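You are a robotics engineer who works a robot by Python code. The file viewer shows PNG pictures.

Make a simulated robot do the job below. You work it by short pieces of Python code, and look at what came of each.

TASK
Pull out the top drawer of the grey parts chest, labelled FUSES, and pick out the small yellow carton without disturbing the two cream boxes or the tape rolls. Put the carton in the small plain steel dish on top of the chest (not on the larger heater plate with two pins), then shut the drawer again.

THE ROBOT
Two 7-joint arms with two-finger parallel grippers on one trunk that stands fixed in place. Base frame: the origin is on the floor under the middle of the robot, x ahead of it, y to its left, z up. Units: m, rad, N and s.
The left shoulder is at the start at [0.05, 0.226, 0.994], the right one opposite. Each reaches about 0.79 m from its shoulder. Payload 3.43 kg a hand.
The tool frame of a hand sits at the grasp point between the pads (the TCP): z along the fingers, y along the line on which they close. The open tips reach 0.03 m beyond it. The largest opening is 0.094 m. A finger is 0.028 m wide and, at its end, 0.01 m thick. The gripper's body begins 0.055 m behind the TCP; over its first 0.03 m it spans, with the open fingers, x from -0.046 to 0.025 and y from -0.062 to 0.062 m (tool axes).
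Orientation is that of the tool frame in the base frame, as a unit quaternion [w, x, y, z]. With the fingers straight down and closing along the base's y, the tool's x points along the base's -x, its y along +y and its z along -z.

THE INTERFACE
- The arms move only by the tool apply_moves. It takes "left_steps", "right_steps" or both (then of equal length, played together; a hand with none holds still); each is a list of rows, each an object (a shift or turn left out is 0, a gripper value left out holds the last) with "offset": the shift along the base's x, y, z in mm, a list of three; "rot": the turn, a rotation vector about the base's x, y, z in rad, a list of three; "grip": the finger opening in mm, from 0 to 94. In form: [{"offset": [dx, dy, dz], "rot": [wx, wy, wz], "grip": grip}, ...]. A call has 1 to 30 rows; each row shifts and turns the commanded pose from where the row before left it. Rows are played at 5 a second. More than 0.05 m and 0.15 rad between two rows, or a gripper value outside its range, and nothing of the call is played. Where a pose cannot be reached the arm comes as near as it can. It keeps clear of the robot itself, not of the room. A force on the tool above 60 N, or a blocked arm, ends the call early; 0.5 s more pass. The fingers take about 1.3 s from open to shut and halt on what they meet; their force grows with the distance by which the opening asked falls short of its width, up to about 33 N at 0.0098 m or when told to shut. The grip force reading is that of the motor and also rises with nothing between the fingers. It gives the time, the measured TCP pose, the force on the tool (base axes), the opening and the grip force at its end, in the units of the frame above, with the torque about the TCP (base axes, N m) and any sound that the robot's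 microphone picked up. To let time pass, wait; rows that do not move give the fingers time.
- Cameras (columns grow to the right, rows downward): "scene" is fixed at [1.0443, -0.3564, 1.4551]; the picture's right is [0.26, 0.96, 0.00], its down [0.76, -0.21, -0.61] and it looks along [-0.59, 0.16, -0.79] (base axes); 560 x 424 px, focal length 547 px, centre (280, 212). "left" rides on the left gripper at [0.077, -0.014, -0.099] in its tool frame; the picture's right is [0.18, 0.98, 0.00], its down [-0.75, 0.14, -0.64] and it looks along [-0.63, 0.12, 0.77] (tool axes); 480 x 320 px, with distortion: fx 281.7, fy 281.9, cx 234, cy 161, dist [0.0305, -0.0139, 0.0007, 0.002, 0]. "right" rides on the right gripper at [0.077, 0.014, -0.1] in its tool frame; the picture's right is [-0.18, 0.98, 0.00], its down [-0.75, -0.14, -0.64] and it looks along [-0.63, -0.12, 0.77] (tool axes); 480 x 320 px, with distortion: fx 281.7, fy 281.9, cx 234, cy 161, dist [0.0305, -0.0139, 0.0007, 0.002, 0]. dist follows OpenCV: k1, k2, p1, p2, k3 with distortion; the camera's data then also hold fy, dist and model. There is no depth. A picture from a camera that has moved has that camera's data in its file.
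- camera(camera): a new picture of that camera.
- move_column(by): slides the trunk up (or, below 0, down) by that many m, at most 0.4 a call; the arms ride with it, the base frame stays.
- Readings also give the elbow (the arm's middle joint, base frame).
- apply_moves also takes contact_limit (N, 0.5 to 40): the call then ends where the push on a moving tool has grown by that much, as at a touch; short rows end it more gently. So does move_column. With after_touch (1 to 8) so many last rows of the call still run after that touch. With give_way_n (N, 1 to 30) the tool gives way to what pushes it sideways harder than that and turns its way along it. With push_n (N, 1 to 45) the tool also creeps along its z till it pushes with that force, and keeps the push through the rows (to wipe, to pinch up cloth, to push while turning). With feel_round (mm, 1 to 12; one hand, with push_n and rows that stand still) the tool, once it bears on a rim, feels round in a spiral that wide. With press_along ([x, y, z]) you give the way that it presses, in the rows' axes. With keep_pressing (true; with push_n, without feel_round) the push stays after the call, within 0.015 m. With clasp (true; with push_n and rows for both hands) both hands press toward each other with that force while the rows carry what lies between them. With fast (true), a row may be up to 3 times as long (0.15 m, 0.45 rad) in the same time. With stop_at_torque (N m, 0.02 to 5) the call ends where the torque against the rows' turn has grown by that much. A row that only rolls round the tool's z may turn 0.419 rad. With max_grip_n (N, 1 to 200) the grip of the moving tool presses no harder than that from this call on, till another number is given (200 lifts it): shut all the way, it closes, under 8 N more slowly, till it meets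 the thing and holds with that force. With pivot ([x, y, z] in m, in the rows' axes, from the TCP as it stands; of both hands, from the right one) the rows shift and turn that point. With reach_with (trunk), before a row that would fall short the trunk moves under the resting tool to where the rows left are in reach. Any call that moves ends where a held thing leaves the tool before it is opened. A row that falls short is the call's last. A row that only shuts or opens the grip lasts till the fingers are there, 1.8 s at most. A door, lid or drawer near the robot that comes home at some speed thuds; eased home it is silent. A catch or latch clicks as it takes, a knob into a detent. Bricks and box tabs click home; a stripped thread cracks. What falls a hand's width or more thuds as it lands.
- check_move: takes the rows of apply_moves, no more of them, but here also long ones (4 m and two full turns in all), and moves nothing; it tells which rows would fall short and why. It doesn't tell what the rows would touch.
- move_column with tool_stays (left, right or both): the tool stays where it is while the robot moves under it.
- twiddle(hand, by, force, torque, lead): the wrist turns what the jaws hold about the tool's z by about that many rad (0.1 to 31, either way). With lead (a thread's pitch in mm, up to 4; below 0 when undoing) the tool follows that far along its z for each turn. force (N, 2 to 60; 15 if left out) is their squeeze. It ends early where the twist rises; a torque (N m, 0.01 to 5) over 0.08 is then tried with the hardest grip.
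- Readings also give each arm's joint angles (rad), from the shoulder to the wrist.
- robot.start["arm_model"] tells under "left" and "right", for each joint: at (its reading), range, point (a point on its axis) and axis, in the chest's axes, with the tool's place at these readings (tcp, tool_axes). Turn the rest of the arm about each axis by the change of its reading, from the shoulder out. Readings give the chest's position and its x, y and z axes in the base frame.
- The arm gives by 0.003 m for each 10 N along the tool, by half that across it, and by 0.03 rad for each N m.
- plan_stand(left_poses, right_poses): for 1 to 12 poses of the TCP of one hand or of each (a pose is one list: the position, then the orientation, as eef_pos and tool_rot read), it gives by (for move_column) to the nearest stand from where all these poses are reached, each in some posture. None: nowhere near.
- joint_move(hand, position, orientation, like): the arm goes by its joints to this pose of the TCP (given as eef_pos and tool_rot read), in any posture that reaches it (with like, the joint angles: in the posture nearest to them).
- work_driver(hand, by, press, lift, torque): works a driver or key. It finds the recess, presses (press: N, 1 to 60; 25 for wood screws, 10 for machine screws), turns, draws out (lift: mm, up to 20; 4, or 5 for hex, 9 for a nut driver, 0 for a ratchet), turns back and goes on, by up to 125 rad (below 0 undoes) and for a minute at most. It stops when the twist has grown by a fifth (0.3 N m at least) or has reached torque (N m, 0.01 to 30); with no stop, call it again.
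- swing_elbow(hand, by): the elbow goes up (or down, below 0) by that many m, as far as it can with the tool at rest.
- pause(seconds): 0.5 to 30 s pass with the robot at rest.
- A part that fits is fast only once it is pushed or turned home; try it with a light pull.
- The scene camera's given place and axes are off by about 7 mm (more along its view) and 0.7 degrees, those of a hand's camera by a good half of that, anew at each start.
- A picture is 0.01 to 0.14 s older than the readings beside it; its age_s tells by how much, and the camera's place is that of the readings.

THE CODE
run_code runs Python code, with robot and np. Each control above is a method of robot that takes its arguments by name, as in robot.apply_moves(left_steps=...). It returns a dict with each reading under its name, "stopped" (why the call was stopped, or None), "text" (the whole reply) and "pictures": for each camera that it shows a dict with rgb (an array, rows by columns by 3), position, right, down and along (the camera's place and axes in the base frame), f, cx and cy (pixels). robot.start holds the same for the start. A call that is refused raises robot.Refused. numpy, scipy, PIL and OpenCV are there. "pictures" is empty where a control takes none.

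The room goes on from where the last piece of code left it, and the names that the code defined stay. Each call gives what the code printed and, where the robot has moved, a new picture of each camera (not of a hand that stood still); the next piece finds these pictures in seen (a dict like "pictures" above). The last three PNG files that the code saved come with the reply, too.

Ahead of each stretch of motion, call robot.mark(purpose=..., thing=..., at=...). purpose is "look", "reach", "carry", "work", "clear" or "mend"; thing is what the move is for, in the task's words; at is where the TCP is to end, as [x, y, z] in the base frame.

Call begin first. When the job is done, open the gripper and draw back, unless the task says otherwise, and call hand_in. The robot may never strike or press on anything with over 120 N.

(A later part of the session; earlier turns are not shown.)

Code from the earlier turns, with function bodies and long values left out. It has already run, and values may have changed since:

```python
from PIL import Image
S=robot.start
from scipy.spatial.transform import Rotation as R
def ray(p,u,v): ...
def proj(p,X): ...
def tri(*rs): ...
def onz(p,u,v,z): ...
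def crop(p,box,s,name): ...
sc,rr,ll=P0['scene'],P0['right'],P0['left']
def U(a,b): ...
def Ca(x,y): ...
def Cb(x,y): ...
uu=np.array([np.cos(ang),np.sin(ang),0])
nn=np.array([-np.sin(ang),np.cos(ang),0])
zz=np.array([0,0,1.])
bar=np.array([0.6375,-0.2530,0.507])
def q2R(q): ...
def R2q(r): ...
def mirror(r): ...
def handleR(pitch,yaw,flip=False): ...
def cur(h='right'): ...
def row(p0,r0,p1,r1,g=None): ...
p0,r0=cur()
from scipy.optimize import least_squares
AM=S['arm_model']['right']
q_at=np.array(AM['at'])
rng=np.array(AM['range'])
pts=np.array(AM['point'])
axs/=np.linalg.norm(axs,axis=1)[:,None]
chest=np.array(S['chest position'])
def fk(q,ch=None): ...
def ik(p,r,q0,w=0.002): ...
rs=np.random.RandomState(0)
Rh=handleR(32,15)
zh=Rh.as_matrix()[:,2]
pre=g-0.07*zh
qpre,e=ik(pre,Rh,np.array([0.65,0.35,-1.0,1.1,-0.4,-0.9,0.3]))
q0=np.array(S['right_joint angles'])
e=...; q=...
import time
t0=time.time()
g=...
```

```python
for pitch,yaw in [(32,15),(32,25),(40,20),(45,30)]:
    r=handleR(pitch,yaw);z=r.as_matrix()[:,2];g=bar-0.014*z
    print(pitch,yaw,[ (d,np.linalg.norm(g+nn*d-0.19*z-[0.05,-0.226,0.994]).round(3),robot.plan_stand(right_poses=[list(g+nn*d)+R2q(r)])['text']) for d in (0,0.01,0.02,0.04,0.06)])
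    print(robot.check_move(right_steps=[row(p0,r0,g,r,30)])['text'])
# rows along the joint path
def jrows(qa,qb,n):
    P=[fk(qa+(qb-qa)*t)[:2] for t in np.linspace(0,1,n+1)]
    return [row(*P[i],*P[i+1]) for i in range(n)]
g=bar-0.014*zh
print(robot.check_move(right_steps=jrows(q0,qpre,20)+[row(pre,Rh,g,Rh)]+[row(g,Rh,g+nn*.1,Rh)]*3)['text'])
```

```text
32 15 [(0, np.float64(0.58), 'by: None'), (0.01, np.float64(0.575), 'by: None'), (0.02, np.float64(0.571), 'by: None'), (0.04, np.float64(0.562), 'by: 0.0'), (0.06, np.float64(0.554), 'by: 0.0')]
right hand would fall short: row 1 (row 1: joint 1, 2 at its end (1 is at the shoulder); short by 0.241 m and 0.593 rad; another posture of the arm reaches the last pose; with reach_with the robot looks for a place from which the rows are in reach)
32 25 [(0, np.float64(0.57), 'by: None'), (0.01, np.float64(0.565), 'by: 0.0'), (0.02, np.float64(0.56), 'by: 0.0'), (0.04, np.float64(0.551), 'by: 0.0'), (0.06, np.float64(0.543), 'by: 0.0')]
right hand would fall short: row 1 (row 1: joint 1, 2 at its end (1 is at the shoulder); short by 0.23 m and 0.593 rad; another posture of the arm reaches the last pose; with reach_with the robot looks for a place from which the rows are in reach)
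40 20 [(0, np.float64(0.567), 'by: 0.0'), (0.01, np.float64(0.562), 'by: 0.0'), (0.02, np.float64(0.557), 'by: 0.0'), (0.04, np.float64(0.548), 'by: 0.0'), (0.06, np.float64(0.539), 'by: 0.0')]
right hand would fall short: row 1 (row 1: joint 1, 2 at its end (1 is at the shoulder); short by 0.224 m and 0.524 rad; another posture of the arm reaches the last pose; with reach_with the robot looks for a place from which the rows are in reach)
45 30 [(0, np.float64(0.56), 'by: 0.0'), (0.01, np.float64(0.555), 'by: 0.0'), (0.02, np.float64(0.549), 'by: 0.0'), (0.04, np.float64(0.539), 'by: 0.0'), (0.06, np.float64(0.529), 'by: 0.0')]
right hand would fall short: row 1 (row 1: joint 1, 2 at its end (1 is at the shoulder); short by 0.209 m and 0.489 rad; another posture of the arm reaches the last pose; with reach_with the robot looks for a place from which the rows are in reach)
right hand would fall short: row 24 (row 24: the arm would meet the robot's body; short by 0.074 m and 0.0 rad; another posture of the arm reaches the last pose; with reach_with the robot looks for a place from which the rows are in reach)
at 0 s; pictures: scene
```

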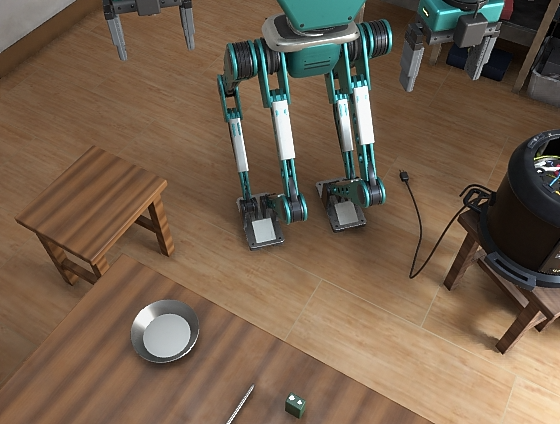

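```python
for pitch,yaw in [(35,15),(40,15),(40,20),(45,15)]:
    r=handleR(pitch,yaw);z=r.as_matrix()[:,2];g=bar-0.014*z;pre=g-0.08*z
    qp,e=ik(pre,r,np.array([1.0,0.5,-2.0,1.2,-2.5,1.1,-2.3]));print(pitch,yaw,qp,round(e,5),pre)
    print(' path',[(float((fk(q0+(qp-q0)*t)[0]@nn).round(3)),float(fk(q0+(qp-q0)*t)[0][2].round(3))) for t in np.linspace(0,1,11)])
    q=qp
    for d in (0,0.1,0.2,0.3):
        q,e=ik(g+nn*d,r,q);print('  ',d,q,round(e,4),fk(q)[2][3])
    print(robot.check_move(right_steps=jrows(q0,qp,20)+[row(pre,r,g,r)]+[row(g,r,g+nn*.1,r)]*3)['text'])
```

```text
35 15 [ 1.238  0.332 -2.262  1.26  -2.852  1.144 -2.211] 2e-05 [ 0.568 -0.218  0.559]
 path [(-0.457, 0.954), (-0.502, 0.903), (-0.532, 0.838), (-0.546, 0.765), (-0.545, 0.695), (-0.535, 0.632), (-0.523, 0.582), (-0.517, 0.548), (-0.521, 0.531), (-0.536, 0.535), (-0.555, 0.559)]
   0 [ 1.073  0.18  -2.247  0.686 -2.809  0.794 -2.299] 0.0 [ 0.309 -0.264  0.838]
   0.1 [ 1.106  0.178 -2.261  1.058 -2.852  1.135 -2.181] 0.0 [ 0.313 -0.264  0.847]
   0.2 [ 1.061  0.08  -2.25   1.222 -2.849  1.396 -2.117] 0.0 [ 0.309 -0.234  0.834]
   0.3 [ 0.969 -0.075 -2.235  1.252 -2.834  1.602 -2.076] 0.0 [ 0.291 -0.187  0.812]
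right hand would fall short: row 11, 12, 13, 14, 15, 16, 17, 18, 19, 20, 21, 22, 23, 24 (row 11: joint 1, 2 at its end (1 is at the shoulder); short by 0.023 m and 0.052 rad; another posture of the arm reaches the last pose; with reach_with the robot looks for a place from which the rows are in reach)
40 15 [ 1.201  0.424 -2.094  1.295 -2.852  1.096 -2.354] 1e-05 [ 0.571 -0.221  0.565]
 path [(-0.457, 0.954), (-0.503, 0.908), (-0.536, 0.849), (-0.556, 0.782), (-0.562, 0.716), (-0.558, 0.656), (-0.55, 0.607), (-0.544, 0.572), (-0.544, 0.552), (-0.55, 0.55), (-0.56, 0.565)]
   0 [ 1.063  0.242 -2.081  0.728 -2.804  0.757 -2.439] 0.0 [ 0.306 -0.281  0.839]
   0.1 [ 1.096  0.244 -2.148  1.101 -2.852  1.085 -2.266] 0.0 [ 0.31  -0.282  0.847]
   0.2 [ 1.06   0.144 -2.167  1.274 -2.852  1.345 -2.168] 0.0 [ 0.308 -0.253  0.835]
   0.3 [ 0.971 -0.012 -2.158  1.316 -2.847  1.558 -2.11 ] 0.0 [ 0.294 -0.205  0.813]
right hand would fall short: row 12, 13, 14, 15, 16, 17, 18, 19, 20, 21, 22, 23, 24 (row 12: joint 1, 2 at its end (1 is at the shoulder); short by 0.027 m and 0.087 rad; another posture of the arm reaches the last pose; with reach_with the robot looks for a place from which the rows are in reach)
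40 20 [ 1.352  0.368 -2.414  1.35  -2.852  0.99  -2.069] 6e-05 [ 0.567 -0.228  0.564]
 path [(-0.457, 0.954), (-0.5, 0.902), (-0.53, 0.837), (-0.542, 0.766), (-0.541, 0.698), (-0.53, 0.638), (-0.518, 0.59), (-0.512, 0.557), (-0.518, 0.541), (-0.535, 0.542), (-0.562, 0.564)]
   0 [ 1.159  0.221 -2.4    0.791 -2.791  0.669 -2.149] 0.0 [ 0.318 -0.279  0.86 ]
   0.1 [ 1.198  0.203 -2.392  1.15  -2.838  1.006 -2.046] 0.0 [ 0.324 -0.273  0.87 ]
   0.2 [ 1.159  0.102 -2.369  1.323 -2.823  1.274 -1.988] 0.0 [ 0.322 -0.242  0.858]
   0.3 [ 1.069 -0.054 -2.338  1.369 -2.792  1.493 -1.952] 0.0 [ 0.308 -0.195  0.835]
right hand would fall short: row 11, 12, 13, 14, 15, 16, 17, 18, 19, 20, 21, 22, 23, 24 (row 11: joint 1, 2 at its end (1 is at the shoulder); short by 0.017 m and 0.035 rad; another posture of the arm reaches the last pose; with reach_with the robot looks for a place from which the rows are in reach)
45 15 [ 1.22   0.469 -2.047  1.314 -2.77   1.028 -2.433] 1e-05 [ 0.575 -0.225  0.571]
 path [(-0.457, 0.954), (-0.502, 0.91), (-0.536, 0.855), (-0.557, 0.792), (-0.565, 0.729), (-0.564, 0.67), (-0.557, 0.622), (-0.551, 0.586), (-0.55, 0.565), (-0.555, 0.56), (-0.565, 0.571)]
   0 [ 1.079  0.273 -2.034  0.75  -2.701  0.706 -2.545] 0.0 [ 0.307 -0.29   0.845]
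   0.1 [ 1.082  0.299 -2.046  1.132 -2.826  1.034 -2.356] 0.0 [ 0.306 -0.298  0.846]
   0.2 [ 1.044  0.208 -2.071  1.315 -2.852  1.294 -2.235] 0.0 [ 0.305 -0.271  0.834]
   0.3 [ 0.967  0.05  -2.084  1.37  -2.852  1.509 -2.15 ] 0.0 [ 0.294 -0.223  0.812]
right hand would fall short: row 12, 13, 14, 15, 16, 17, 18, 19, 20, 21, 22, 23, 24 (row 12: joint 1, 2 at its end (1 is at the shoulder); short by 0.012 m and 0.035 rad; another posture of the arm reaches the last pose; with reach_with the robot looks for a place from which the rows are in reach)
at 0 s; pictures: scene
```

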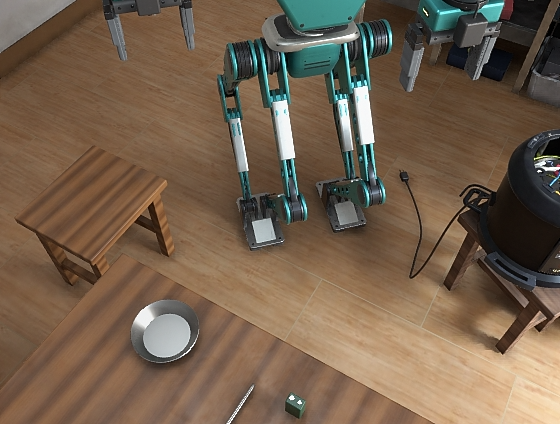

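```python
def toolpts(w=0.094):
    P=[]
    for x in(-.014,.014):
        for s in(-1,1):
            P+= [[x,s*(w/2+.01),.03],[x,s*(w/2+.02),-.03]]
    for x in(-.046,.025):
        for y in(-.075,.075):
            for z in(-.055,-.085,-.13):P.append([x,y,z])
    for y in(-.01,.04):
        for z in(-.08,-.13):P.append([.1,y,z])
    return np.array(P)
def chestdist(X):
    d=np.stack([X@nn+0.655,X[:,2]-0.627,np.abs(X@uu-0.272)-0.31],1)
    return np.where((d>0).any(1),np.linalg.norm(np.maximum(d,0),axis=1),d.max(1))
for pitch,yaw in [(35,15),(38,18)]:
  r=handleR(pitch,yaw);z=r.as_matrix()[:,2];g=bar-0.014*z;pre=g-0.08*z
  for q3 in(-1.5,-1.8,-2.1):
    qp,e=ik(pre,r,np.array([0.2-0.45*q3,0.5,q3,1.2,-1.1-0.65*q3,-1.1,-0.3-0.5*q3]));print(pitch,yaw,qp,round(e,5),pre,fk(qp)[2][3])
    cl=[];
    for t in np.linspace(0,1,21):
        p,rr_,J=fk(q0+(qp-q0)*t);cl.append(chestdist(p+rr_.apply(toolpts())).min())
    print('  clear',np.array(cl)[8:])
    print('  ',[fk(q0+(qp-q0)*t)[0].round(2).tolist() for t in np.linspace(0,1,9)])
```

```text
35 15 [ 0.817  0.46  -1.508  1.26  -0.108 -1.183  0.473] 0.0 [ 0.568 -0.218  0.559] [ 0.255 -0.342  0.802]
  clear [0.237 0.195 0.154 0.116 0.088 0.06  0.028 0.013 0.033 0.023 0.017 0.028 0.04 ]
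   [[0.29, -0.35, 0.95], [0.35, -0.31, 0.93], [0.42, -0.29, 0.92], [0.49, -0.29, 0.9], [0.55, -0.29, 0.85], [0.6, -0.28, 0.77], [0.61, -0.26, 0.68], [0.6, -0.23, 0.6], [0.57, -0.22, 0.56]]
35 15 [ 0.987  0.448 -1.798  1.26   0.041 -1.189  0.644] 0.0 [ 0.568 -0.218  0.559] [ 0.282 -0.339  0.834]
  clear [0.215 0.174 0.136 0.11  0.085 0.05  0.041 0.04  0.043 0.034 0.036 0.038 0.04 ]
   [[0.29, -0.35, 0.95], [0.35, -0.31, 0.93], [0.41, -0.28, 0.91], [0.49, -0.27, 0.89], [0.55, -0.26, 0.83], [0.59, -0.25, 0.74], [0.6, -0.22, 0.65], [0.59, -0.21, 0.58], [0.57, -0.22, 0.56]]
35 15 [ 1.144  0.392 -2.08   1.26   0.189 -1.17   0.814] 0.0 [ 0.568 -0.218  0.559] [ 0.307 -0.325  0.865]
  clear [0.195 0.158 0.134 0.118 0.089 0.077 0.055 0.067 0.072 0.067 0.06  0.051 0.04 ]
   [[0.29, -0.35, 0.95], [0.34, -0.31, 0.92], [0.41, -0.27, 0.9], [0.48, -0.25, 0.87], [0.54, -0.23, 0.81], [0.58, -0.2, 0.72], [0.58, -0.18, 0.63], [0.57, -0.18, 0.56], [0.57, -0.22, 0.56]]
38 18 [ 0.822  0.523 -1.5    1.318 -0.073 -1.109  0.466] 0.0 [ 0.567 -0.224  0.562] [ 0.251 -0.36   0.808]
  clear [0.245 0.205 0.165 0.129 0.102 0.077 0.044 0.017 0.035 0.034 0.015 0.024 0.035]
   [[0.29, -0.35, 0.95], [0.35, -0.31, 0.93], [0.41, -0.29, 0.92], [0.48, -0.28, 0.9], [0.54, -0.28, 0.86], [0.59, -0.28, 0.78], [0.61, -0.26, 0.69], [0.6, -0.24, 0.61], [0.57, -0.22, 0.56]]
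38 18 [ 0.999  0.512 -1.792  1.318  0.048 -1.111  0.643] 0.0 [ 0.567 -0.224  0.562] [ 0.278 -0.357  0.841]
  clear [0.224 0.184 0.149 0.122 0.102 0.067 0.047 0.046 0.056 0.035 0.034 0.034 0.035]
   [[0.29, -0.35, 0.95], [0.34, -0.31, 0.93], [0.41, -0.28, 0.91], [0.48, -0.27, 0.89], [0.54, -0.26, 0.84], [0.58, -0.24, 0.76], [0.6, -0.22, 0.67], [0.59, -0.21, 0.6], [0.57, -0.22, 0.56]]
38 18 [ 1.162  0.457 -2.074  1.318  0.17  -1.094  0.821] 0.0 [ 0.567 -0.224  0.562] [ 0.303 -0.344  0.873]
  clear [0.204 0.169 0.145 0.132 0.102 0.09  0.062 0.068 0.072 0.066 0.058 0.047 0.035]
   [[0.29, -0.35, 0.95], [0.34, -0.31, 0.92], [0.4, -0.27, 0.91], [0.47, -0.25, 0.88], [0.53, -0.23, 0.82], [0.57, -0.2, 0.74], [0.58, -0.18, 0.65], [0.57, -0.18, 0.58], [0.57, -0.22, 0.56]]
at 0 s; pictures: none, as the robot has not moved
```

```python
Rh=handleR(35,15);zh=Rh.as_matrix()[:,2];g=bar-0.014*zh;pre=g-0.11*zh
qp,e=ik(pre,Rh,np.array([1.14,0.45,-2.05,1.4,0.17,-1.25,0.8]));print(qp,e,pre)
cl=[]
for t in np.linspace(0,1,41):
    p,rr_,J=fk(q0+(qp-q0)*t);cl.append(chestdist(p+rr_.apply(toolpts())).min())
print(min(cl))
assert min(cl)>0.05
robot.mark(purpose='reach',thing='handle of the top drawer labelled FUSES',at=g.tolist())
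last=robot.joint_move(hand='right',position=pre.tolist(),orientation=R2q(Rh),like=qp.tolist())
print(last['text'])
```

```text
[ 1.15   0.437 -2.044  1.409  0.169 -1.282  0.8  ] 7.53576447438094e-07 [ 0.545 -0.206  0.576]
0.06403543862941974
clock: 4.4
left_eef_pos: [0.4826, 0.0388, 0.9642]
left_tool_rot: [-0.001, -0.001, 1.0, 0.0]
left_force: [-1.0, -0.3, -0.3]
left_ft_torque: [-0.01, -0.02, -0.01]
left_opening: 0.0941
left_finger_force: 0.0
left_joint angles: [1.794, 0.248, -1.365, 1.311, -1.421, 1.874, -2.032]
left_elbow: [0.3422, 0.2825, 1.0649]
right_eef_pos: [0.545, -0.2056, 0.5761]
right_tool_rot: [0.28, -0.393, 0.79, -0.379]
right_force: [0.7, 0.5, -0.5]
right_ft_torque: [0.0, 0.0, -0.02]
right_opening: 0.0942
right_finger_force: 0.2
right_joint angles: [1.107, 0.456, -1.974, 1.41, 0.134, -1.29, 0.752]
right_elbow: [0.2996, -0.3438, 0.864]
trunk travel left (down, up): [-0.021, 0.246]
chest position: [-0.0006, 0.0001, 0.9932]
chest axes: [[1.0, 0.0, 0.0], [0.0, 1.0, 0.0], [0.0, 0.0, 1.0]]
at 4 s; pictures: scene, right
```

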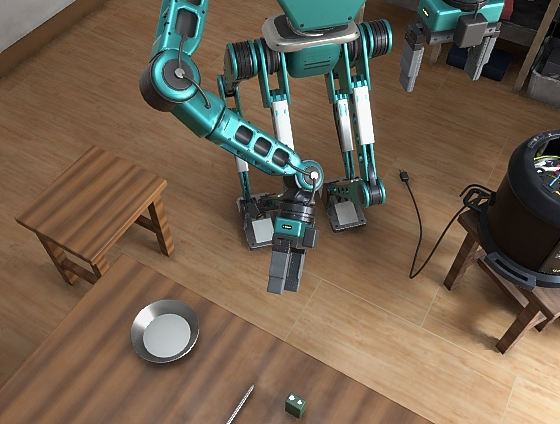

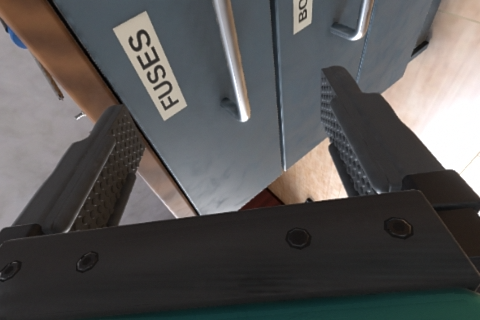

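```python
from PIL import ImageDraw
r1=seen['right']
def overlay(p,X,s,name,box=None):
    im=Image.fromarray(p['rgb'])
    box=box or (0,0,im.width,im.height)
    im=im.crop(box);im=im.resize((im.width*s,im.height*s),Image.BICUBIC);d=ImageDraw.Draw(im)
    for u,v in proj(p,np.array(X,float)):
        x,y=(u-box[0]+.5)*s,(v-box[1]+.5)*s;d.ellipse([x-3,y-3,x+3,y+3],outline=(255,0,0))
    im.save(name)
overlay(r1,[bar+uu*t for t in np.linspace(-.07,.07,15)]+[[0.7109,-0.2286,0.508],[0.6301,-0.3090,0.5438],[0.6314,-0.3100,0.568],[0.6936,-0.2434,0.545],[0.6961,-0.2451,0.5684]],5,'a.png',(90,0,390,180))
p,r=cur()
print(robot.check_move(right_steps=[row(p,r,g,Rh,30)]+[row(g,Rh,g+nn*.02,Rh,8)]*16)['text'])
```

```text
every row is in reach
at 4 s; pictures: scene, a.png
```

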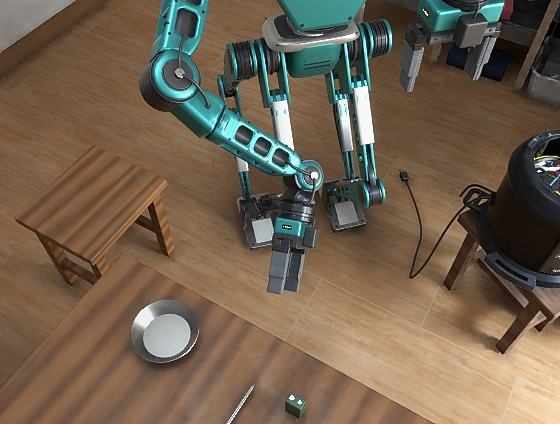

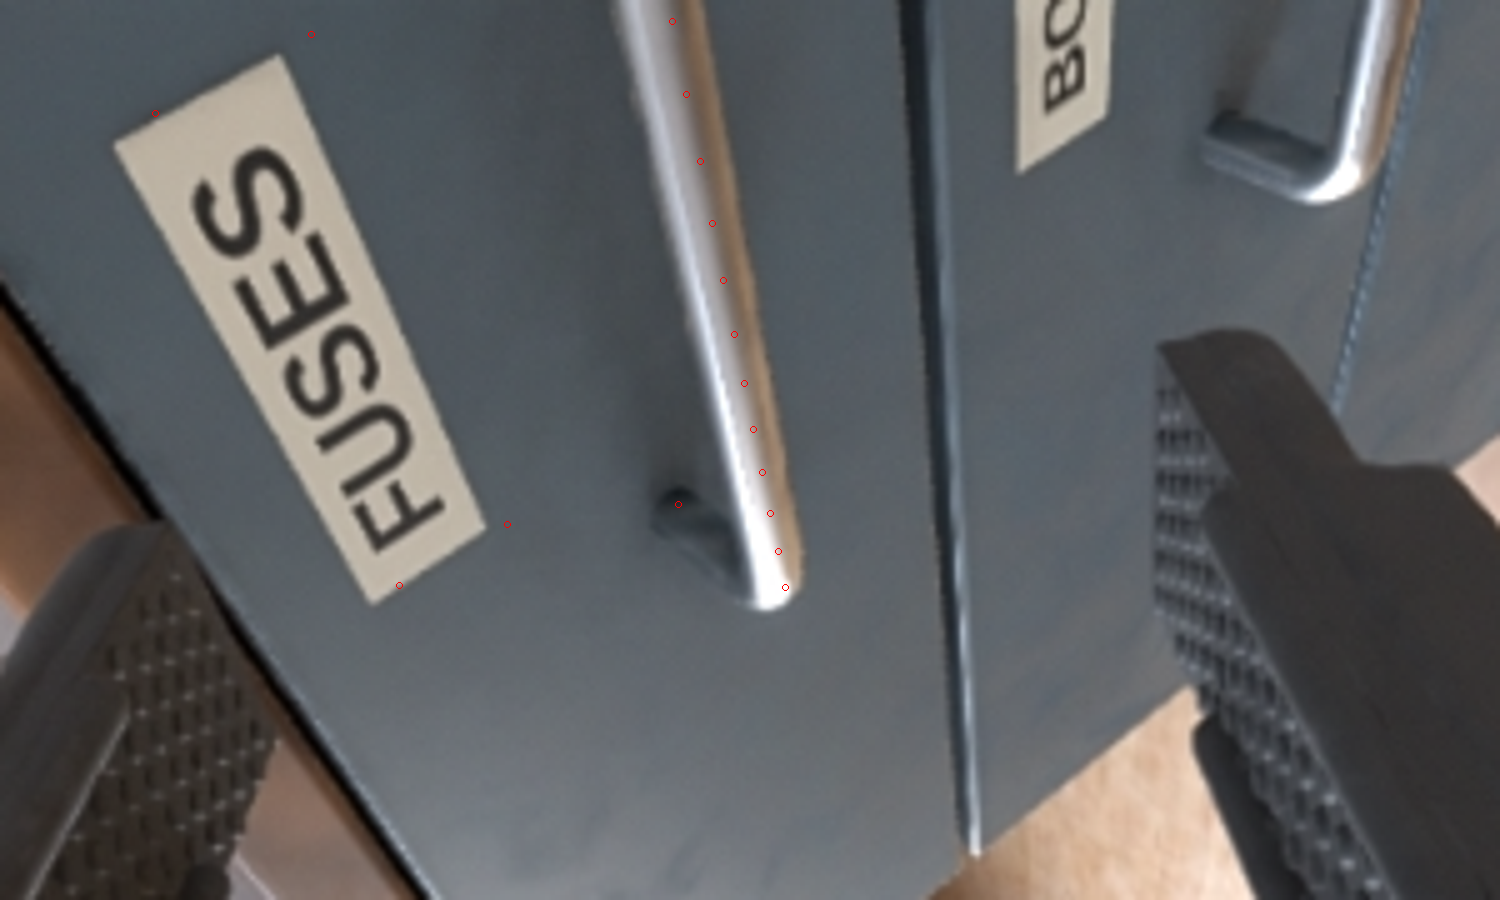

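```python
def C(box,s): return lambda x,y:(box[0]+(x+.5)/s-.5,box[1]+(y+.5)/s-.5)
c1=C((90,0),5)
views={'sc':('scene',sc),'r0':('right',rr),'l0':('left',ll),'r1':('right',r1)}
obs={'footA':{'r0':Ca(205,815),'l0':Cb(185,200)},
'footB':{'r0':Ca(637,1073),'l0':Cb(705,680),'r1':c1(675,515)},
'bendB':{'r0':Ca(738,985),'l0':Cb(795,610),'r1':c1(768,578)},
'bendA':{'r0':Ca(305,725),'l0':Cb(280,112)},
'lab1':{'r0':Ca(310,960),'l0':Cb(205,345),'r1':c1(279,52)},
'lab2':{'r0':Ca(320,1030),'l0':Cb(136,388),'r1':c1(112,145)},
'lab3':{'r0':Ca(607,1125),'l0':Cb(568,671),'r1':c1(487,528)},
'lab4':{'r0':Ca(620,1202),'l0':Cb(519,720),'r1':c1(372,605)},
'h2foot':{'r0':Ca(515,715),'l0':Cb(915,450),'r1':c1(1218,138)},
'h2bend':{'r0':Ca(597,635),'l0':Cb(985,392),'r1':c1(1340,175)},
'blab3':{'l0':Cb(812,428),'r1':c1(1108,116)},
'blab4':{'l0':Cb(779,463),'r1':c1(1018,176)},
'corner':{'sc':U(367,762),'r0':U(516,329)},
'dish':{'sc':U(495,993),'r0':U(673,560)},
'dishb':{'sc':U(501,1006),'r0':U(673,543)},
'screw':{'sc':U(763,1153),'l0':U(28,375)},
}
def corr(p,c):
    M=np.stack([p['right'],p['down'],p['along']],1);M2=M@R.from_rotvec(c[3:]).as_matrix()
    d=dict(p);d['position']=np.array(p['position'])+M@c[:3];d['right'],d['down'],d['along']=M2.T;return d
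names=list(obs);X0=np.array([tri(*[ray(views[v][1],*uv) for v,uv in obs[n].items()])[0] for n in names])
ci={'scene':0,'right':1,'left':2}
tipsR=[U(373,315),U(438,440),U(964,207),U(962,360)]
tipsL=[U(392,246),U(398,385),U(968,346),U(915,470)]
def res(x):
    c=x[:18].reshape(3,6);hw,tz=x[18:20];X=x[20:].reshape(-1,3);o=[]
    V={v:corr(p,c[ci[k]]) for v,(k,p) in views.items()}
    for n,Xi in zip(names,X):
        for v,uv in obs[n].items(): o+=list((proj(V[v],Xi)[0]-uv)/0.6)
    T=np.array([[hw,-.047,tz],[-hw,-.047,tz],[hw,.047,tz],[-hw,.047,tz]])
    for v,h,tp in(('r0','right',tipsR),('l0','left',tipsL)):
        o+=list(((proj(V[v],np.array(S[h+'_eef_pos'])+q2R(S[h+'_tool_rot']).apply(T))-tp)/2).ravel())
    o+=list((c/np.array([[.005,.005,.008,.008,.008,.008],[.0025]*3+[.005]*3,[.0025]*3+[.005]*3])).ravel())
    o+=[(hw-.014)/.004,(tz-.03)/.01]
    return np.array(o)
s=least_squares(res,np.r_[np.zeros(18),.014,.03,X0.ravel()])
cal=s.x[:18].reshape(3,6);print(cal*1000,s.x[18:20],s.cost);print(s.fun[-36:-20])
X=dict(zip(names,s.x[20:].reshape(-1,3)))
for n in names:print(n,X[n],'u',(X[n]@uu).round(4),'n',(X[n]@nn).round(4),X[n][2].round(4))
```

```text
[[ 1.513  2.659 -2.645 -6.708  3.3   -1.151]
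 [ 5.437  4.625  4.171  0.227  3.435  0.535]
 [ 4.558 -0.469  2.448  1.01   5.112  0.773]] [0.013 0.026] 21.91026558576356
[ 0.829 -0.068  0.377  0.462 -0.284  0.816 -0.368  0.336  0.38   0.119  0.556  0.786 -0.043 -0.288 -0.384 -0.554]
footA [ 0.615 -0.32   0.508] u 0.2084 n -0.661 0.5078
footB [ 0.713 -0.22   0.507] u 0.3487 n -0.6595 0.5069
bendB [ 0.691 -0.198  0.505] u 0.3483 n -0.6286 0.505
bendA [ 0.592 -0.295  0.509] u 0.2103 n -0.6268 0.5086
lab1 [ 0.632 -0.301  0.546] u 0.2339 n -0.6592 0.5461
lab2 [ 0.632 -0.301  0.572] u 0.2343 n -0.6594 0.5722
lab3 [ 0.696 -0.237  0.545] u 0.3246 n -0.6592 0.5454
lab4 [ 0.696 -0.237  0.572] u 0.3249 n -0.6597 0.5715
h2foot [ 0.712 -0.22   0.343] u 0.3478 n -0.6594 0.343
h2bend [ 0.69  -0.198  0.339] u 0.348 n -0.6283 0.3393
blab3 [ 0.695 -0.237  0.381] u 0.3239 n -0.6592 0.3807
blab4 [ 0.696 -0.237  0.407] u 0.3245 n -0.6598 0.4067
corner [ 0.446 -0.485  0.619] u -0.0282 n -0.6584 0.6195
dish [ 0.628 -0.43   0.64 ] u 0.1397 n -0.7482 0.6398
dishb [ 0.628 -0.43   0.623] u 0.1397 n -0.7479 0.623
screw [ 0.748 -0.312  0.633] u 0.3089 n -0.7496 0.6334
at 4 s; pictures: none, as the robot has not moved
```

```python
def onplane(p,u,v,N,c):
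    o,d=ray(p,u,v);return o+d*(c-o@N)/(d@N)
def F(X): X=np.asarray(X);return np.array([X@uu,X@nn,X[2]]).round(4)
def W(u,n,z): return u*uu+n*nn+z*zz
np.set_printoptions(precision=4)
r1c=corr(r1,cal[1]);llc=corr(ll,cal[2]);rrc=corr(rr,cal[1]);scc=corr(sc,cal[0])
for nb in(-0.623,-0.625,-0.627):
    print(nb,[F(onplane(r1c,*c1(*a),nn,nb)) for a in[(657,0),(762,500)]],[F(onplane(r1,*c1(*a),nn,nb)) for a in[(657,0),(762,500)]])
print(F(onz(llc,*Cb(550,348),0.507)),F(onz(rrc,*Ca(530,840),0.507)))
o=r1c['position'];a=onplane(r1c,*c1(657,0),nn,-0.625);print('diam',(87/5)/281.7*((a-o)@r1c['along']))
bar=W(0.276,-0.6255,0.507);g=bar-0.013*zh
for w in(0.03,0.026,0.01):print(w,[F(x) for x in (g+Rh.apply(toolpts(w)))[[0,2,4,6]]])
```

```text
-0.623 [array([ 0.2341, -0.623 ,  0.507 ]), array([ 0.3222, -0.623 ,  0.5063])] [array([ 0.2248, -0.623 ,  0.5125]), array([ 0.3107, -0.623 ,  0.5121])]
-0.625 [array([ 0.2351, -0.625 ,  0.5058]), array([ 0.3244, -0.625 ,  0.5051])] [array([ 0.2259, -0.625 ,  0.5113]), array([ 0.3128, -0.625 ,  0.5109])]
-0.627 [array([ 0.2362, -0.627 ,  0.5046]), array([ 0.3265, -0.627 ,  0.504 ])] [array([ 0.227 , -0.627 ,  0.5102]), array([ 0.3149, -0.627 ,  0.5098])]
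[ 0.2742 -0.622   0.507 ] [ 0.2766 -0.623   0.507 ]
diam 0.011540634115965863
0.03 [array([ 0.2939, -0.6503,  0.5201]), array([ 0.2939, -0.6216,  0.4792]), array([ 0.2669, -0.6563,  0.516 ]), array([ 0.2669, -0.6276,  0.475 ])]
0.026 [array([ 0.2939, -0.6492,  0.5185]), array([ 0.2939, -0.6228,  0.4808]), array([ 0.2669, -0.6551,  0.5143]), array([ 0.2669, -0.6287,  0.4767])]
0.01 [array([ 0.2939, -0.6446,  0.5119]), array([ 0.2939, -0.6274,  0.4874]), array([ 0.2669, -0.6505,  0.5078]), array([ 0.2669, -0.6333,  0.4832])]
at 4 s; pictures: none, as the robot has not moved
```

```python
bar=W(0.276,-0.6245,0.5075);g=bar-0.014*zh
def seg(p0,r0,p1,r1,n,g0=None,g1=None,ease=True):
    ts=np.linspace(0,1,n+1)
    s=(0.35*ts+0.65*(1-np.cos(np.pi*ts))/2) if ease else ts
    rv=(r1*r0.inv()).as_rotvec();out=[]
    for i in range(n):
        d=s[i+1]-s[i];x={'offset':((np.array(p1)-p0)*1000*d).tolist(),'rot':(rv*d).tolist()}
        if g1 is not None: x['grip']=float(g1 if g0 is None else g0+(g1-g0)*ts[i+1])
        out.append(x)
    return out
def show(r,h='right'):
    print('stopped:',r['stopped'],'t',r['clock'],'pos',r[h+'_eef_pos'],'unz',F(r[h+'_eef_pos']),'F(unz)',F(r[h+'_force']).round(1),'T',r[h+'_ft_torque'],'open',r[h+'_opening'],'ff',r[h+'_finger_force'],'q',r[h+'_joint angles'],'chest',r['chest position'])
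    ex=[l for l in r['text'].split('\n') if not l.startswith(('left_','right_','clock','trunk travel','chest '))]
    if ex: print('   ',ex)
def go(rows,**k):
    global last
    last=robot.apply_moves(right_steps=rows,**k);show(last);return last
p,r=cur()
robot.mark(purpose='reach',thing='handle of the top drawer labelled FUSES',at=g.tolist())
go(seg(p,r,g-0.028*zh,Rh,6,None,30))
```

```text
stopped: None t 5.9 pos [0.6066, -0.2325, 0.5316] unz [ 0.2645 -0.5933  0.5316] F(unz) [-0.8 -0.8 -0.5] T [0.02, 0.01, -0.01] open 0.0298 ff 0.0 q [1.021, 0.309, -1.939, 0.932, 0.133, -0.981, 0.716] chest [-0.0006, 0.0001, 0.9932]
    ["right joints allow a turn about the tool's z of: [3.316, -4.014]"]
at 6 s; pictures: scene, right
```

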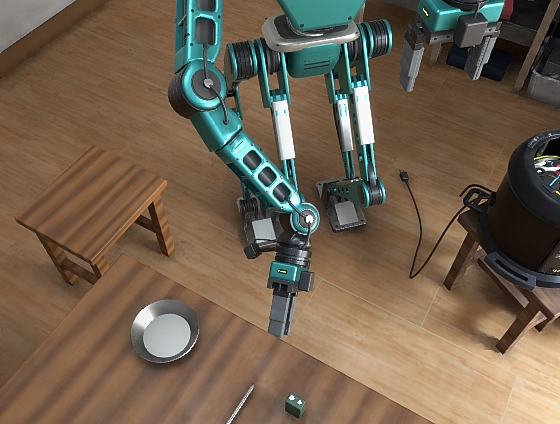

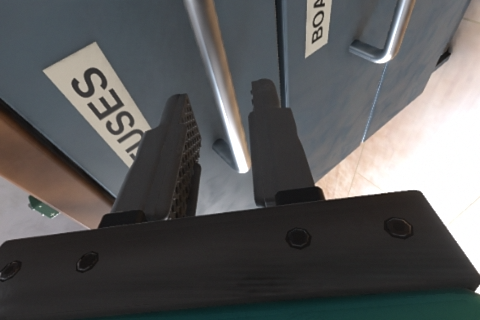

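```python
r2=seen['right'];r2c=corr(r2,cal[1])
overlay(r2c,[bar+uu*t for t in np.linspace(-.07,.07,15)]+[X[k] for k in('footB','lab1','lab2','blab3','blab4','h2foot')],4,'a.png',(30,0,410,200))
for k,uv in [('lab1',(95.5,41)),('lab2',(42,70)),('blab4',(305,58))]:
    print(k,F(tri(ray(r2c,*uv),ray(r1c,*obs[k]['r1']))[0]),F(X[k]))
```

```text
lab1 [ 0.2371 -0.6649  0.5443] [ 0.2339 -0.6592  0.5461]
lab2 [ 0.2366 -0.6631  0.5717] [ 0.2343 -0.6594  0.5722]
blab4 [ 0.3178 -0.6524  0.4135] [ 0.3245 -0.6598  0.4067]
at 6 s; pictures: a.png
```

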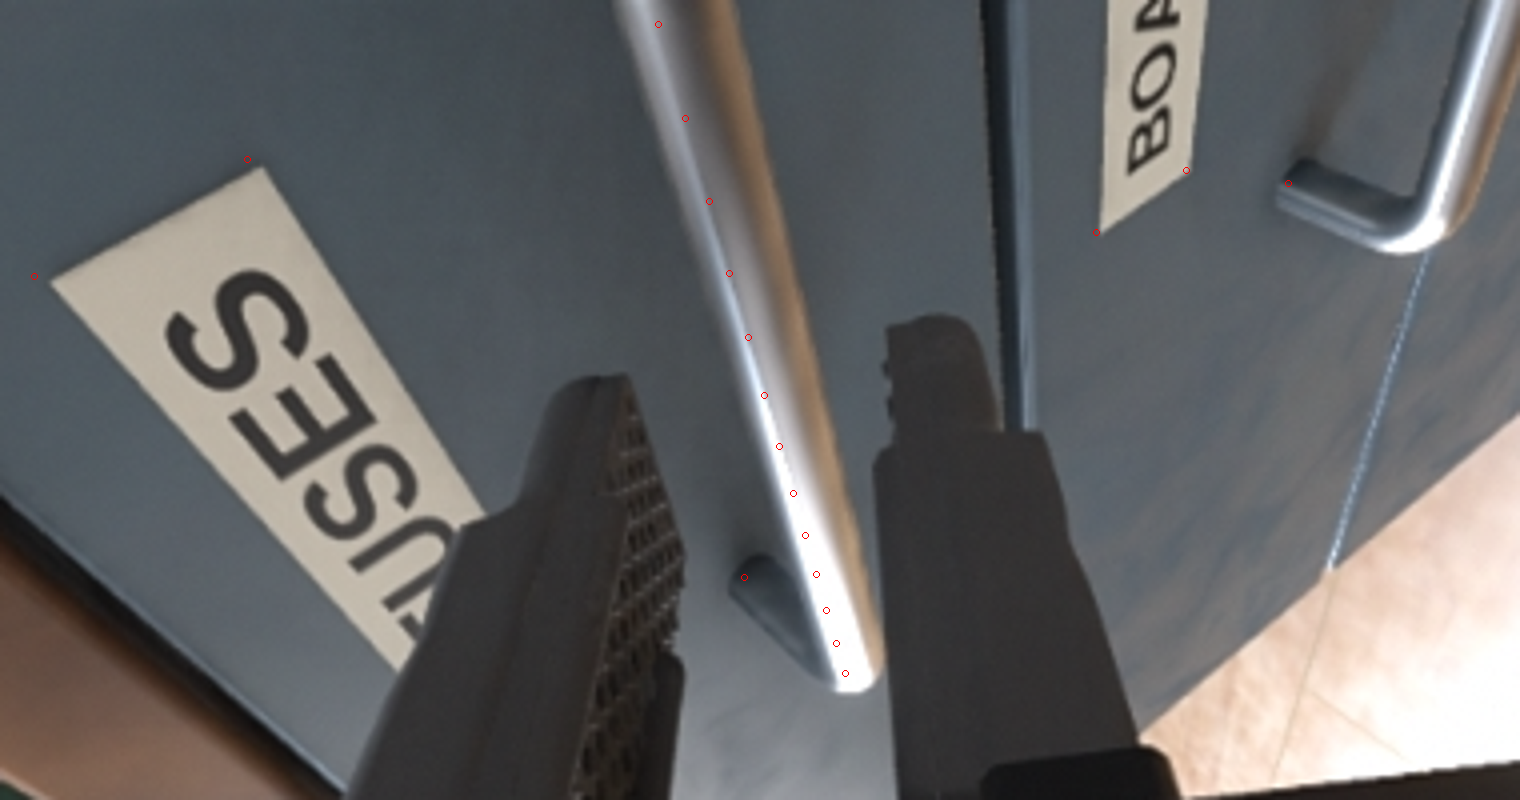

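```python
yh=Rh.as_matrix()[:,1]
bar=bar+0.0012*yh;g=bar-0.012*zh
p,r=cur()
go(seg(p,r,g,Rh,5,30,24,ease=False),contact_limit=6)
if last['stopped'] is None:
    go([{'grip':0}])
```

```text
stopped: None t 7.6 pos [0.6277, -0.2407, 0.5126] unz [ 0.2737 -0.6141  0.5126] F(unz) [-0.3 -0.6 -0.4] T [0.0, 0.03, 0.0] open 0.0238 ff 0.1 q [0.97, 0.208, -1.929, 0.665, 0.126, -0.822, 0.707] chest [-0.0006, 0.0001, 0.9932]
    ["right joints allow a turn about the tool's z of: [2.618, -3.84]"]
stopped: None t 8.4 pos [0.6273, -0.2412, 0.5148] unz [ 0.273  -0.6141  0.5148] F(unz) [-0.4 -1.6  3.1] T [-0.01, -0.03, 0.0] open 0.0118 ff 32.9 q [0.974, 0.211, -1.929, 0.667, 0.124, -0.824, 0.707] chest [-0.0008, 0.0002, 0.9933]
    ["right joints allow a turn about the tool's z of: [2.618, -3.84]"]
at 8 s; pictures: scene, right
```

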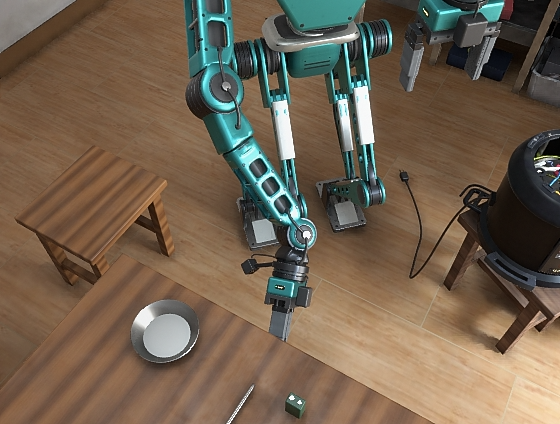

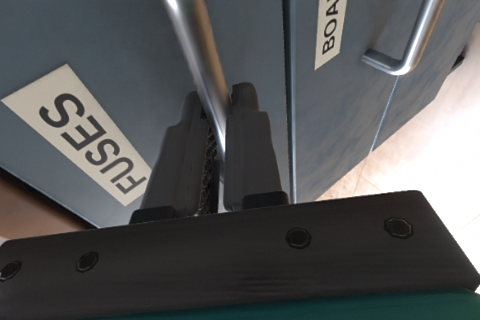

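```python
g_closed,R_closed=cur()
robot.mark(purpose='work',thing='top drawer labelled FUSES',at=(g_closed+nn*0.22).tolist())
go(seg(g_closed,Rh,g_closed+nn*0.22+zz*0.001,Rh,18))
```

```text
stopped: None t 12.4 pos [0.4722, -0.0867, 0.5137] unz [ 0.2726 -0.3952  0.5137] F(unz) [-2.1 -3.3  3.5] T [-0.07, -0.18, 0.01] open 0.0118 ff 33.2 q [0.881, 0.122, -1.97, 1.208, 0.051, -1.475, 0.855] chest [-0.0002, 0.0004, 0.9954]
    ["right joints allow a turn about the tool's z of: [2.793, -4.189]"]
at 12 s; pictures: scene, right
```

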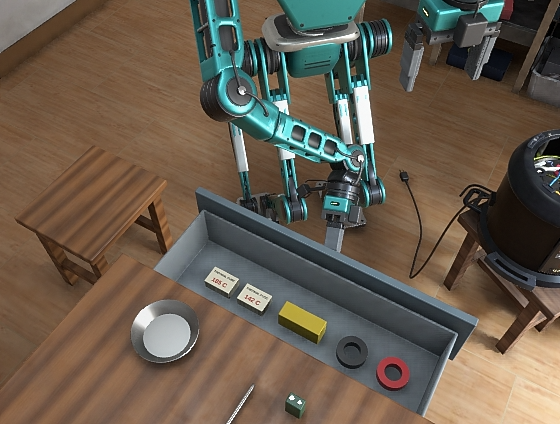

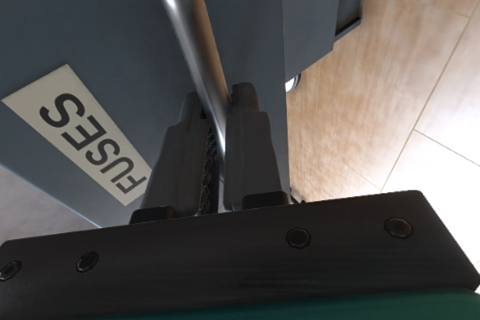

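```python
s3=seen['scene'];l3=robot.camera(camera='left')['pictures']['left']
crop(s3,(180,180,490,424),5,'a.png');crop(l3,(0,0,320,220),4,'b.png');crop(s3,(260,285,345,355),14,'c.png')
```

```text
at 12 s; pictures: a.png, b.png, c.png
```

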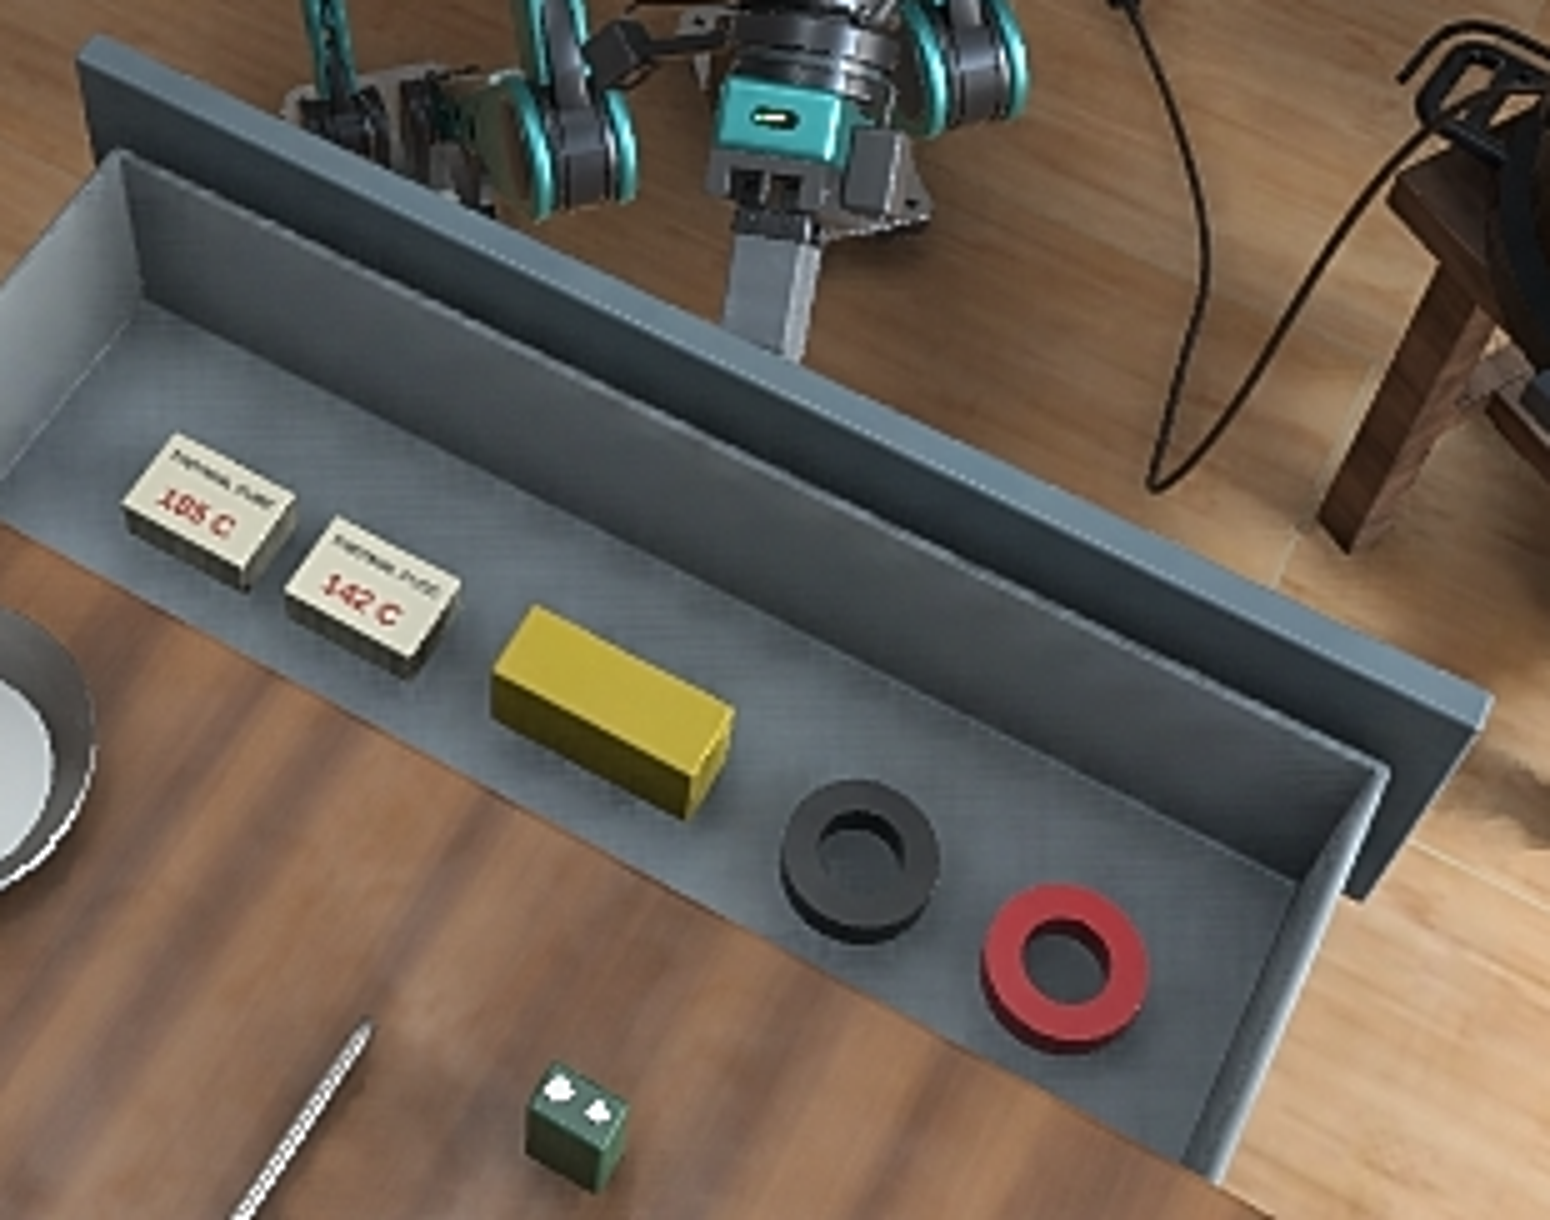

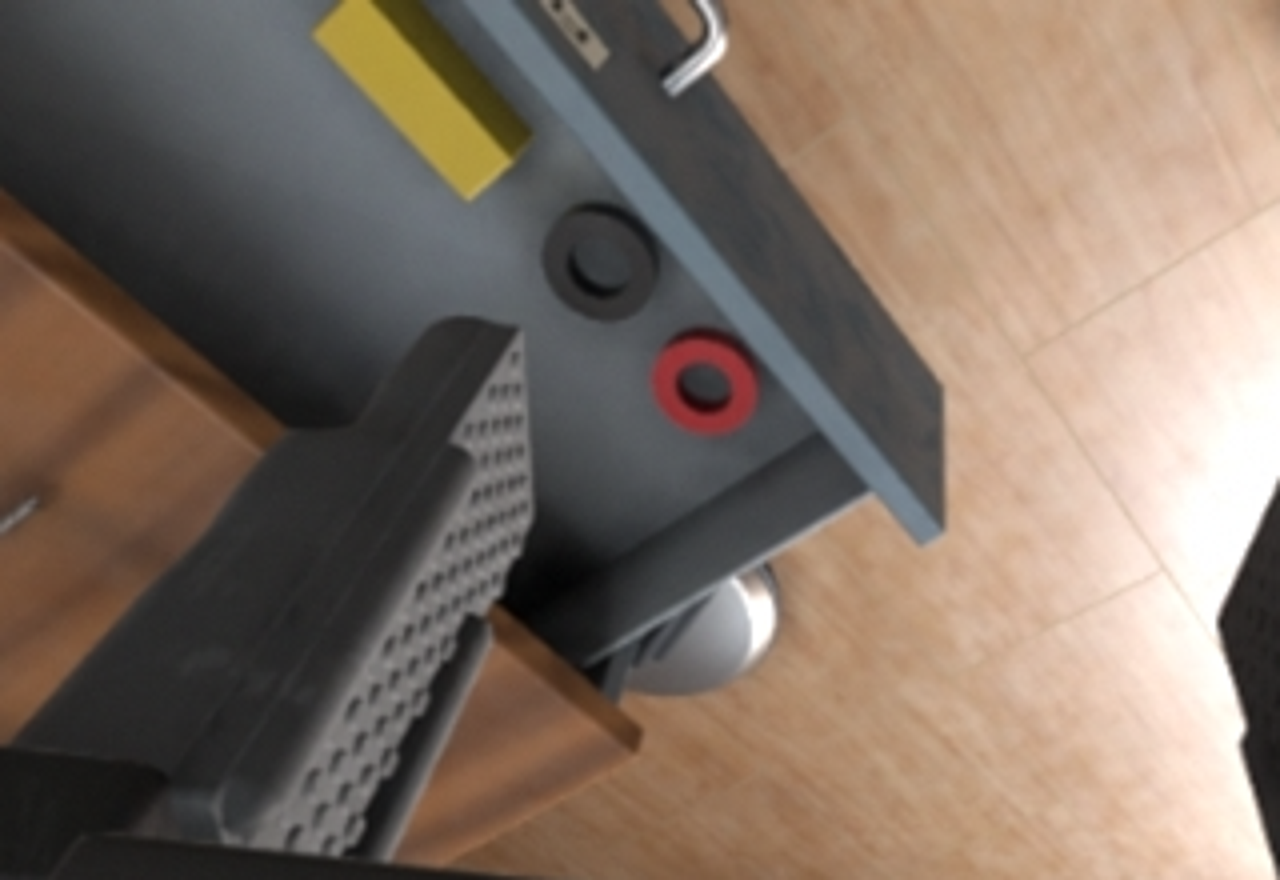

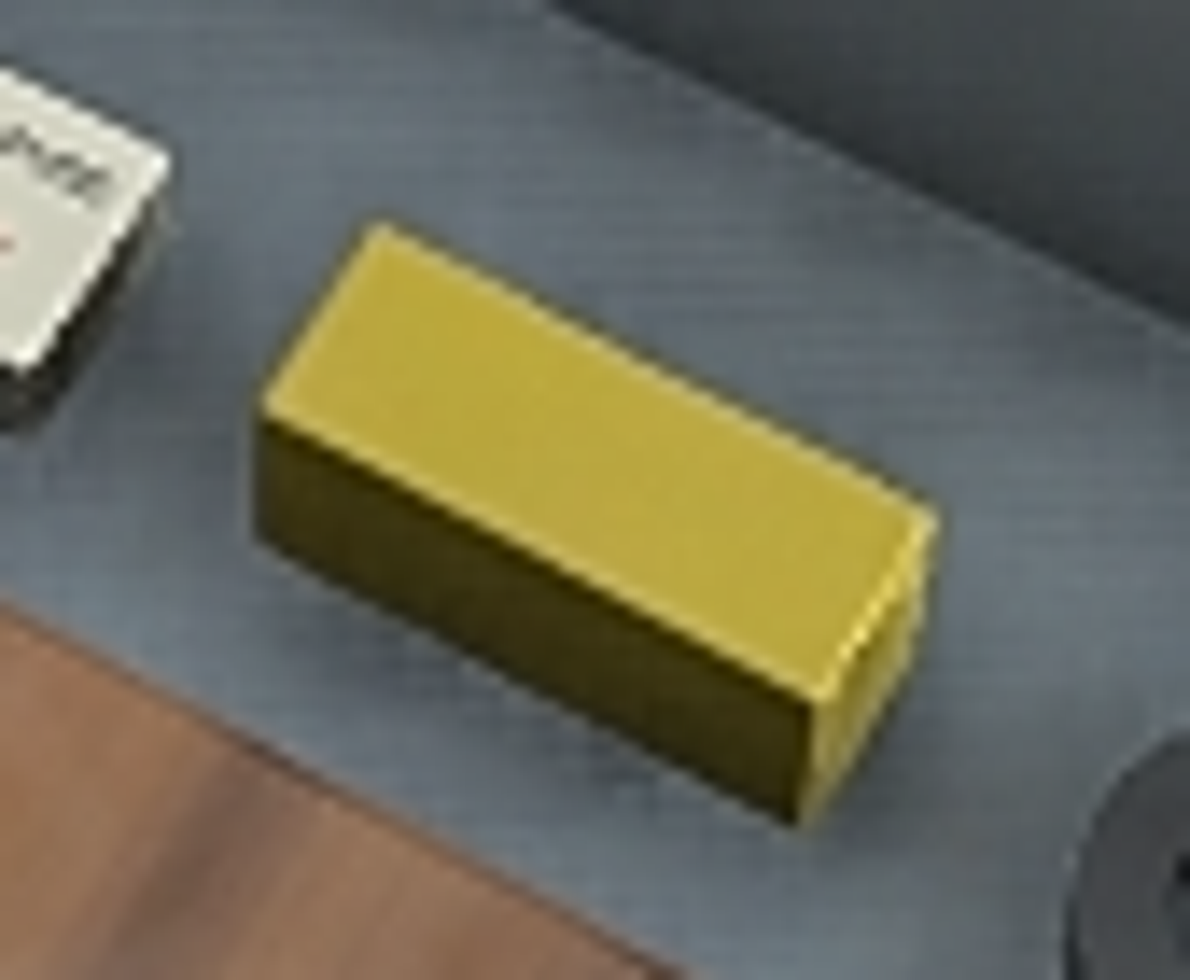

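```python
ca=C((180,180),5);cb=C((0,0),4);cc=C((260,285),14);c2=C((30,0),4)
views.update({'s3':('scene',s3),'l3':('left',l3),'r2':('right',r2)})
for k,uv in [('lab1',(263,165)),('lab2',(49,283)),('blab4',(1100,236)),('blab3',(1191,171)),('footB',(755,582)),('h2foot',(1297,183)),('bendB',(850,660))]: obs[k]['r2']=c2(*uv)
obs.update({'cB':{'s3':cc(260,407),'l3':cb(314,35)},'cC':{'s3':cc(820,700),'l3':cb(471,201)},'cD':{'s3':cc(938,515),'l3':cb(516,160)},
'fo':{'s3':ca(1494,697),'l3':cb(945,532)},'fi':{'s3':ca(1480,728),'l3':cb(922,546)},'red':{'s3':ca(1066,961),'l3':cb(705,385)},'black':{'s3':ca(861,853),'l3':cb(601,264)}})
def refit():
    global names,cal,X
    names=list(obs);X0=np.array([tri(*[ray(views[v][1],*uv) for v,uv in obs[n].items()])[0] for n in names])
    s=least_squares(res,np.r_[np.zeros(18),.014,.03,X0.ravel()])
    cal=s.x[:18].reshape(3,6);print(cal*1000,s.x[18:20],s.cost)
    X=dict(zip(names,s.x[20:].reshape(-1,3)))
    for n in names:print(n,X[n],F(X[n]))
refit()
scc=corr(s3,cal[0]);llc=corr(l3,cal[2])
zc=np.mean([X[k][2] for k in('cB','cC','cD')])
print('A',F(onz(scc,*cc(378,221),zc)))
print('bottoms',F(onplane(scc,*cc(803,830),nn,X['cC']@nn)),F(onplane(scc,*cc(257,540),nn,X['cB']@nn)),F(onplane(llc,*cb(534,135),nn,X['cD']@nn)))
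```

```text
[[  1.7578   4.208   -1.0554 -10.3618   3.6562  -0.7661]
 [  4.5851   3.4762   6.2134  -1.7488   5.754    7.2267]
 [  4.1883  -1.2698   2.7104  -1.871    7.7823  -0.966 ]] [0.0134 0.0269] 42.230631494153975
footA [ 0.617  -0.3194  0.5065] [ 0.2105 -0.6621  0.5065]
footB [ 0.7155 -0.2187  0.5051] [ 0.3513 -0.6606  0.5051]
bendB [ 0.6936 -0.1977  0.5034] [ 0.3507 -0.6302  0.5034]
bendA [ 0.5941 -0.2938  0.5076] [ 0.2123 -0.6278  0.5076]
lab1 [ 0.6347 -0.3008  0.5439] [ 0.2361 -0.6615  0.5439]
lab2 [ 0.6349 -0.3007  0.5704] [ 0.2363 -0.6615  0.5704]
lab3 [ 0.6985 -0.2367  0.544 ] [ 0.3266 -0.6613  0.544 ]
lab4 [ 0.699  -0.2369  0.5702] [ 0.3267 -0.6618  0.5702]
h2foot [ 0.7146 -0.2187  0.3402] [ 0.3507 -0.66    0.3402]
h2bend [ 0.6933 -0.1969  0.3373] [ 0.351  -0.6295  0.3373]
blab3 [ 0.6976 -0.2359  0.3786] [ 0.3264 -0.6601  0.3786]
blab4 [ 0.6982 -0.236   0.4052] [ 0.3269 -0.6606  0.4052]
corner [ 0.4481 -0.4858  0.6142] [-0.0267 -0.6604  0.6142]
dish [ 0.631  -0.4307  0.6362] [ 0.1416 -0.7507  0.6362]
dishb [ 0.6308 -0.4304  0.6194] [ 0.1417 -0.7504  0.6194]
screw [ 0.752  -0.3121  0.6309] [ 0.311  -0.7525  0.6309]
cB [ 0.5766 -0.2264  0.4859] [ 0.2476 -0.5678  0.4859]
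cC [ 0.6391 -0.1633  0.4846] [ 0.3364 -0.5674  0.4846]
cD [ 0.6158 -0.1399  0.4829] [ 0.3365 -0.5343  0.4829]
fo [0.7256 0.0959 0.5811] [ 0.5809 -0.4453  0.5811]
fi [0.7355 0.0854 0.5822] [ 0.5804 -0.4597  0.5822]
red [ 0.7346 -0.0456  0.4542] [ 0.4872 -0.5517  0.4542]
black [ 0.6733 -0.1055  0.4534] [ 0.4016 -0.5507  0.4534]
A [ 0.2476 -0.5336  0.4845]
bottoms [ 0.3355 -0.5674  0.4416] [ 0.2474 -0.5678  0.4439] [ 0.3349 -0.5343  0.4464]
at 12 s; pictures: none, as the robot has not moved
```

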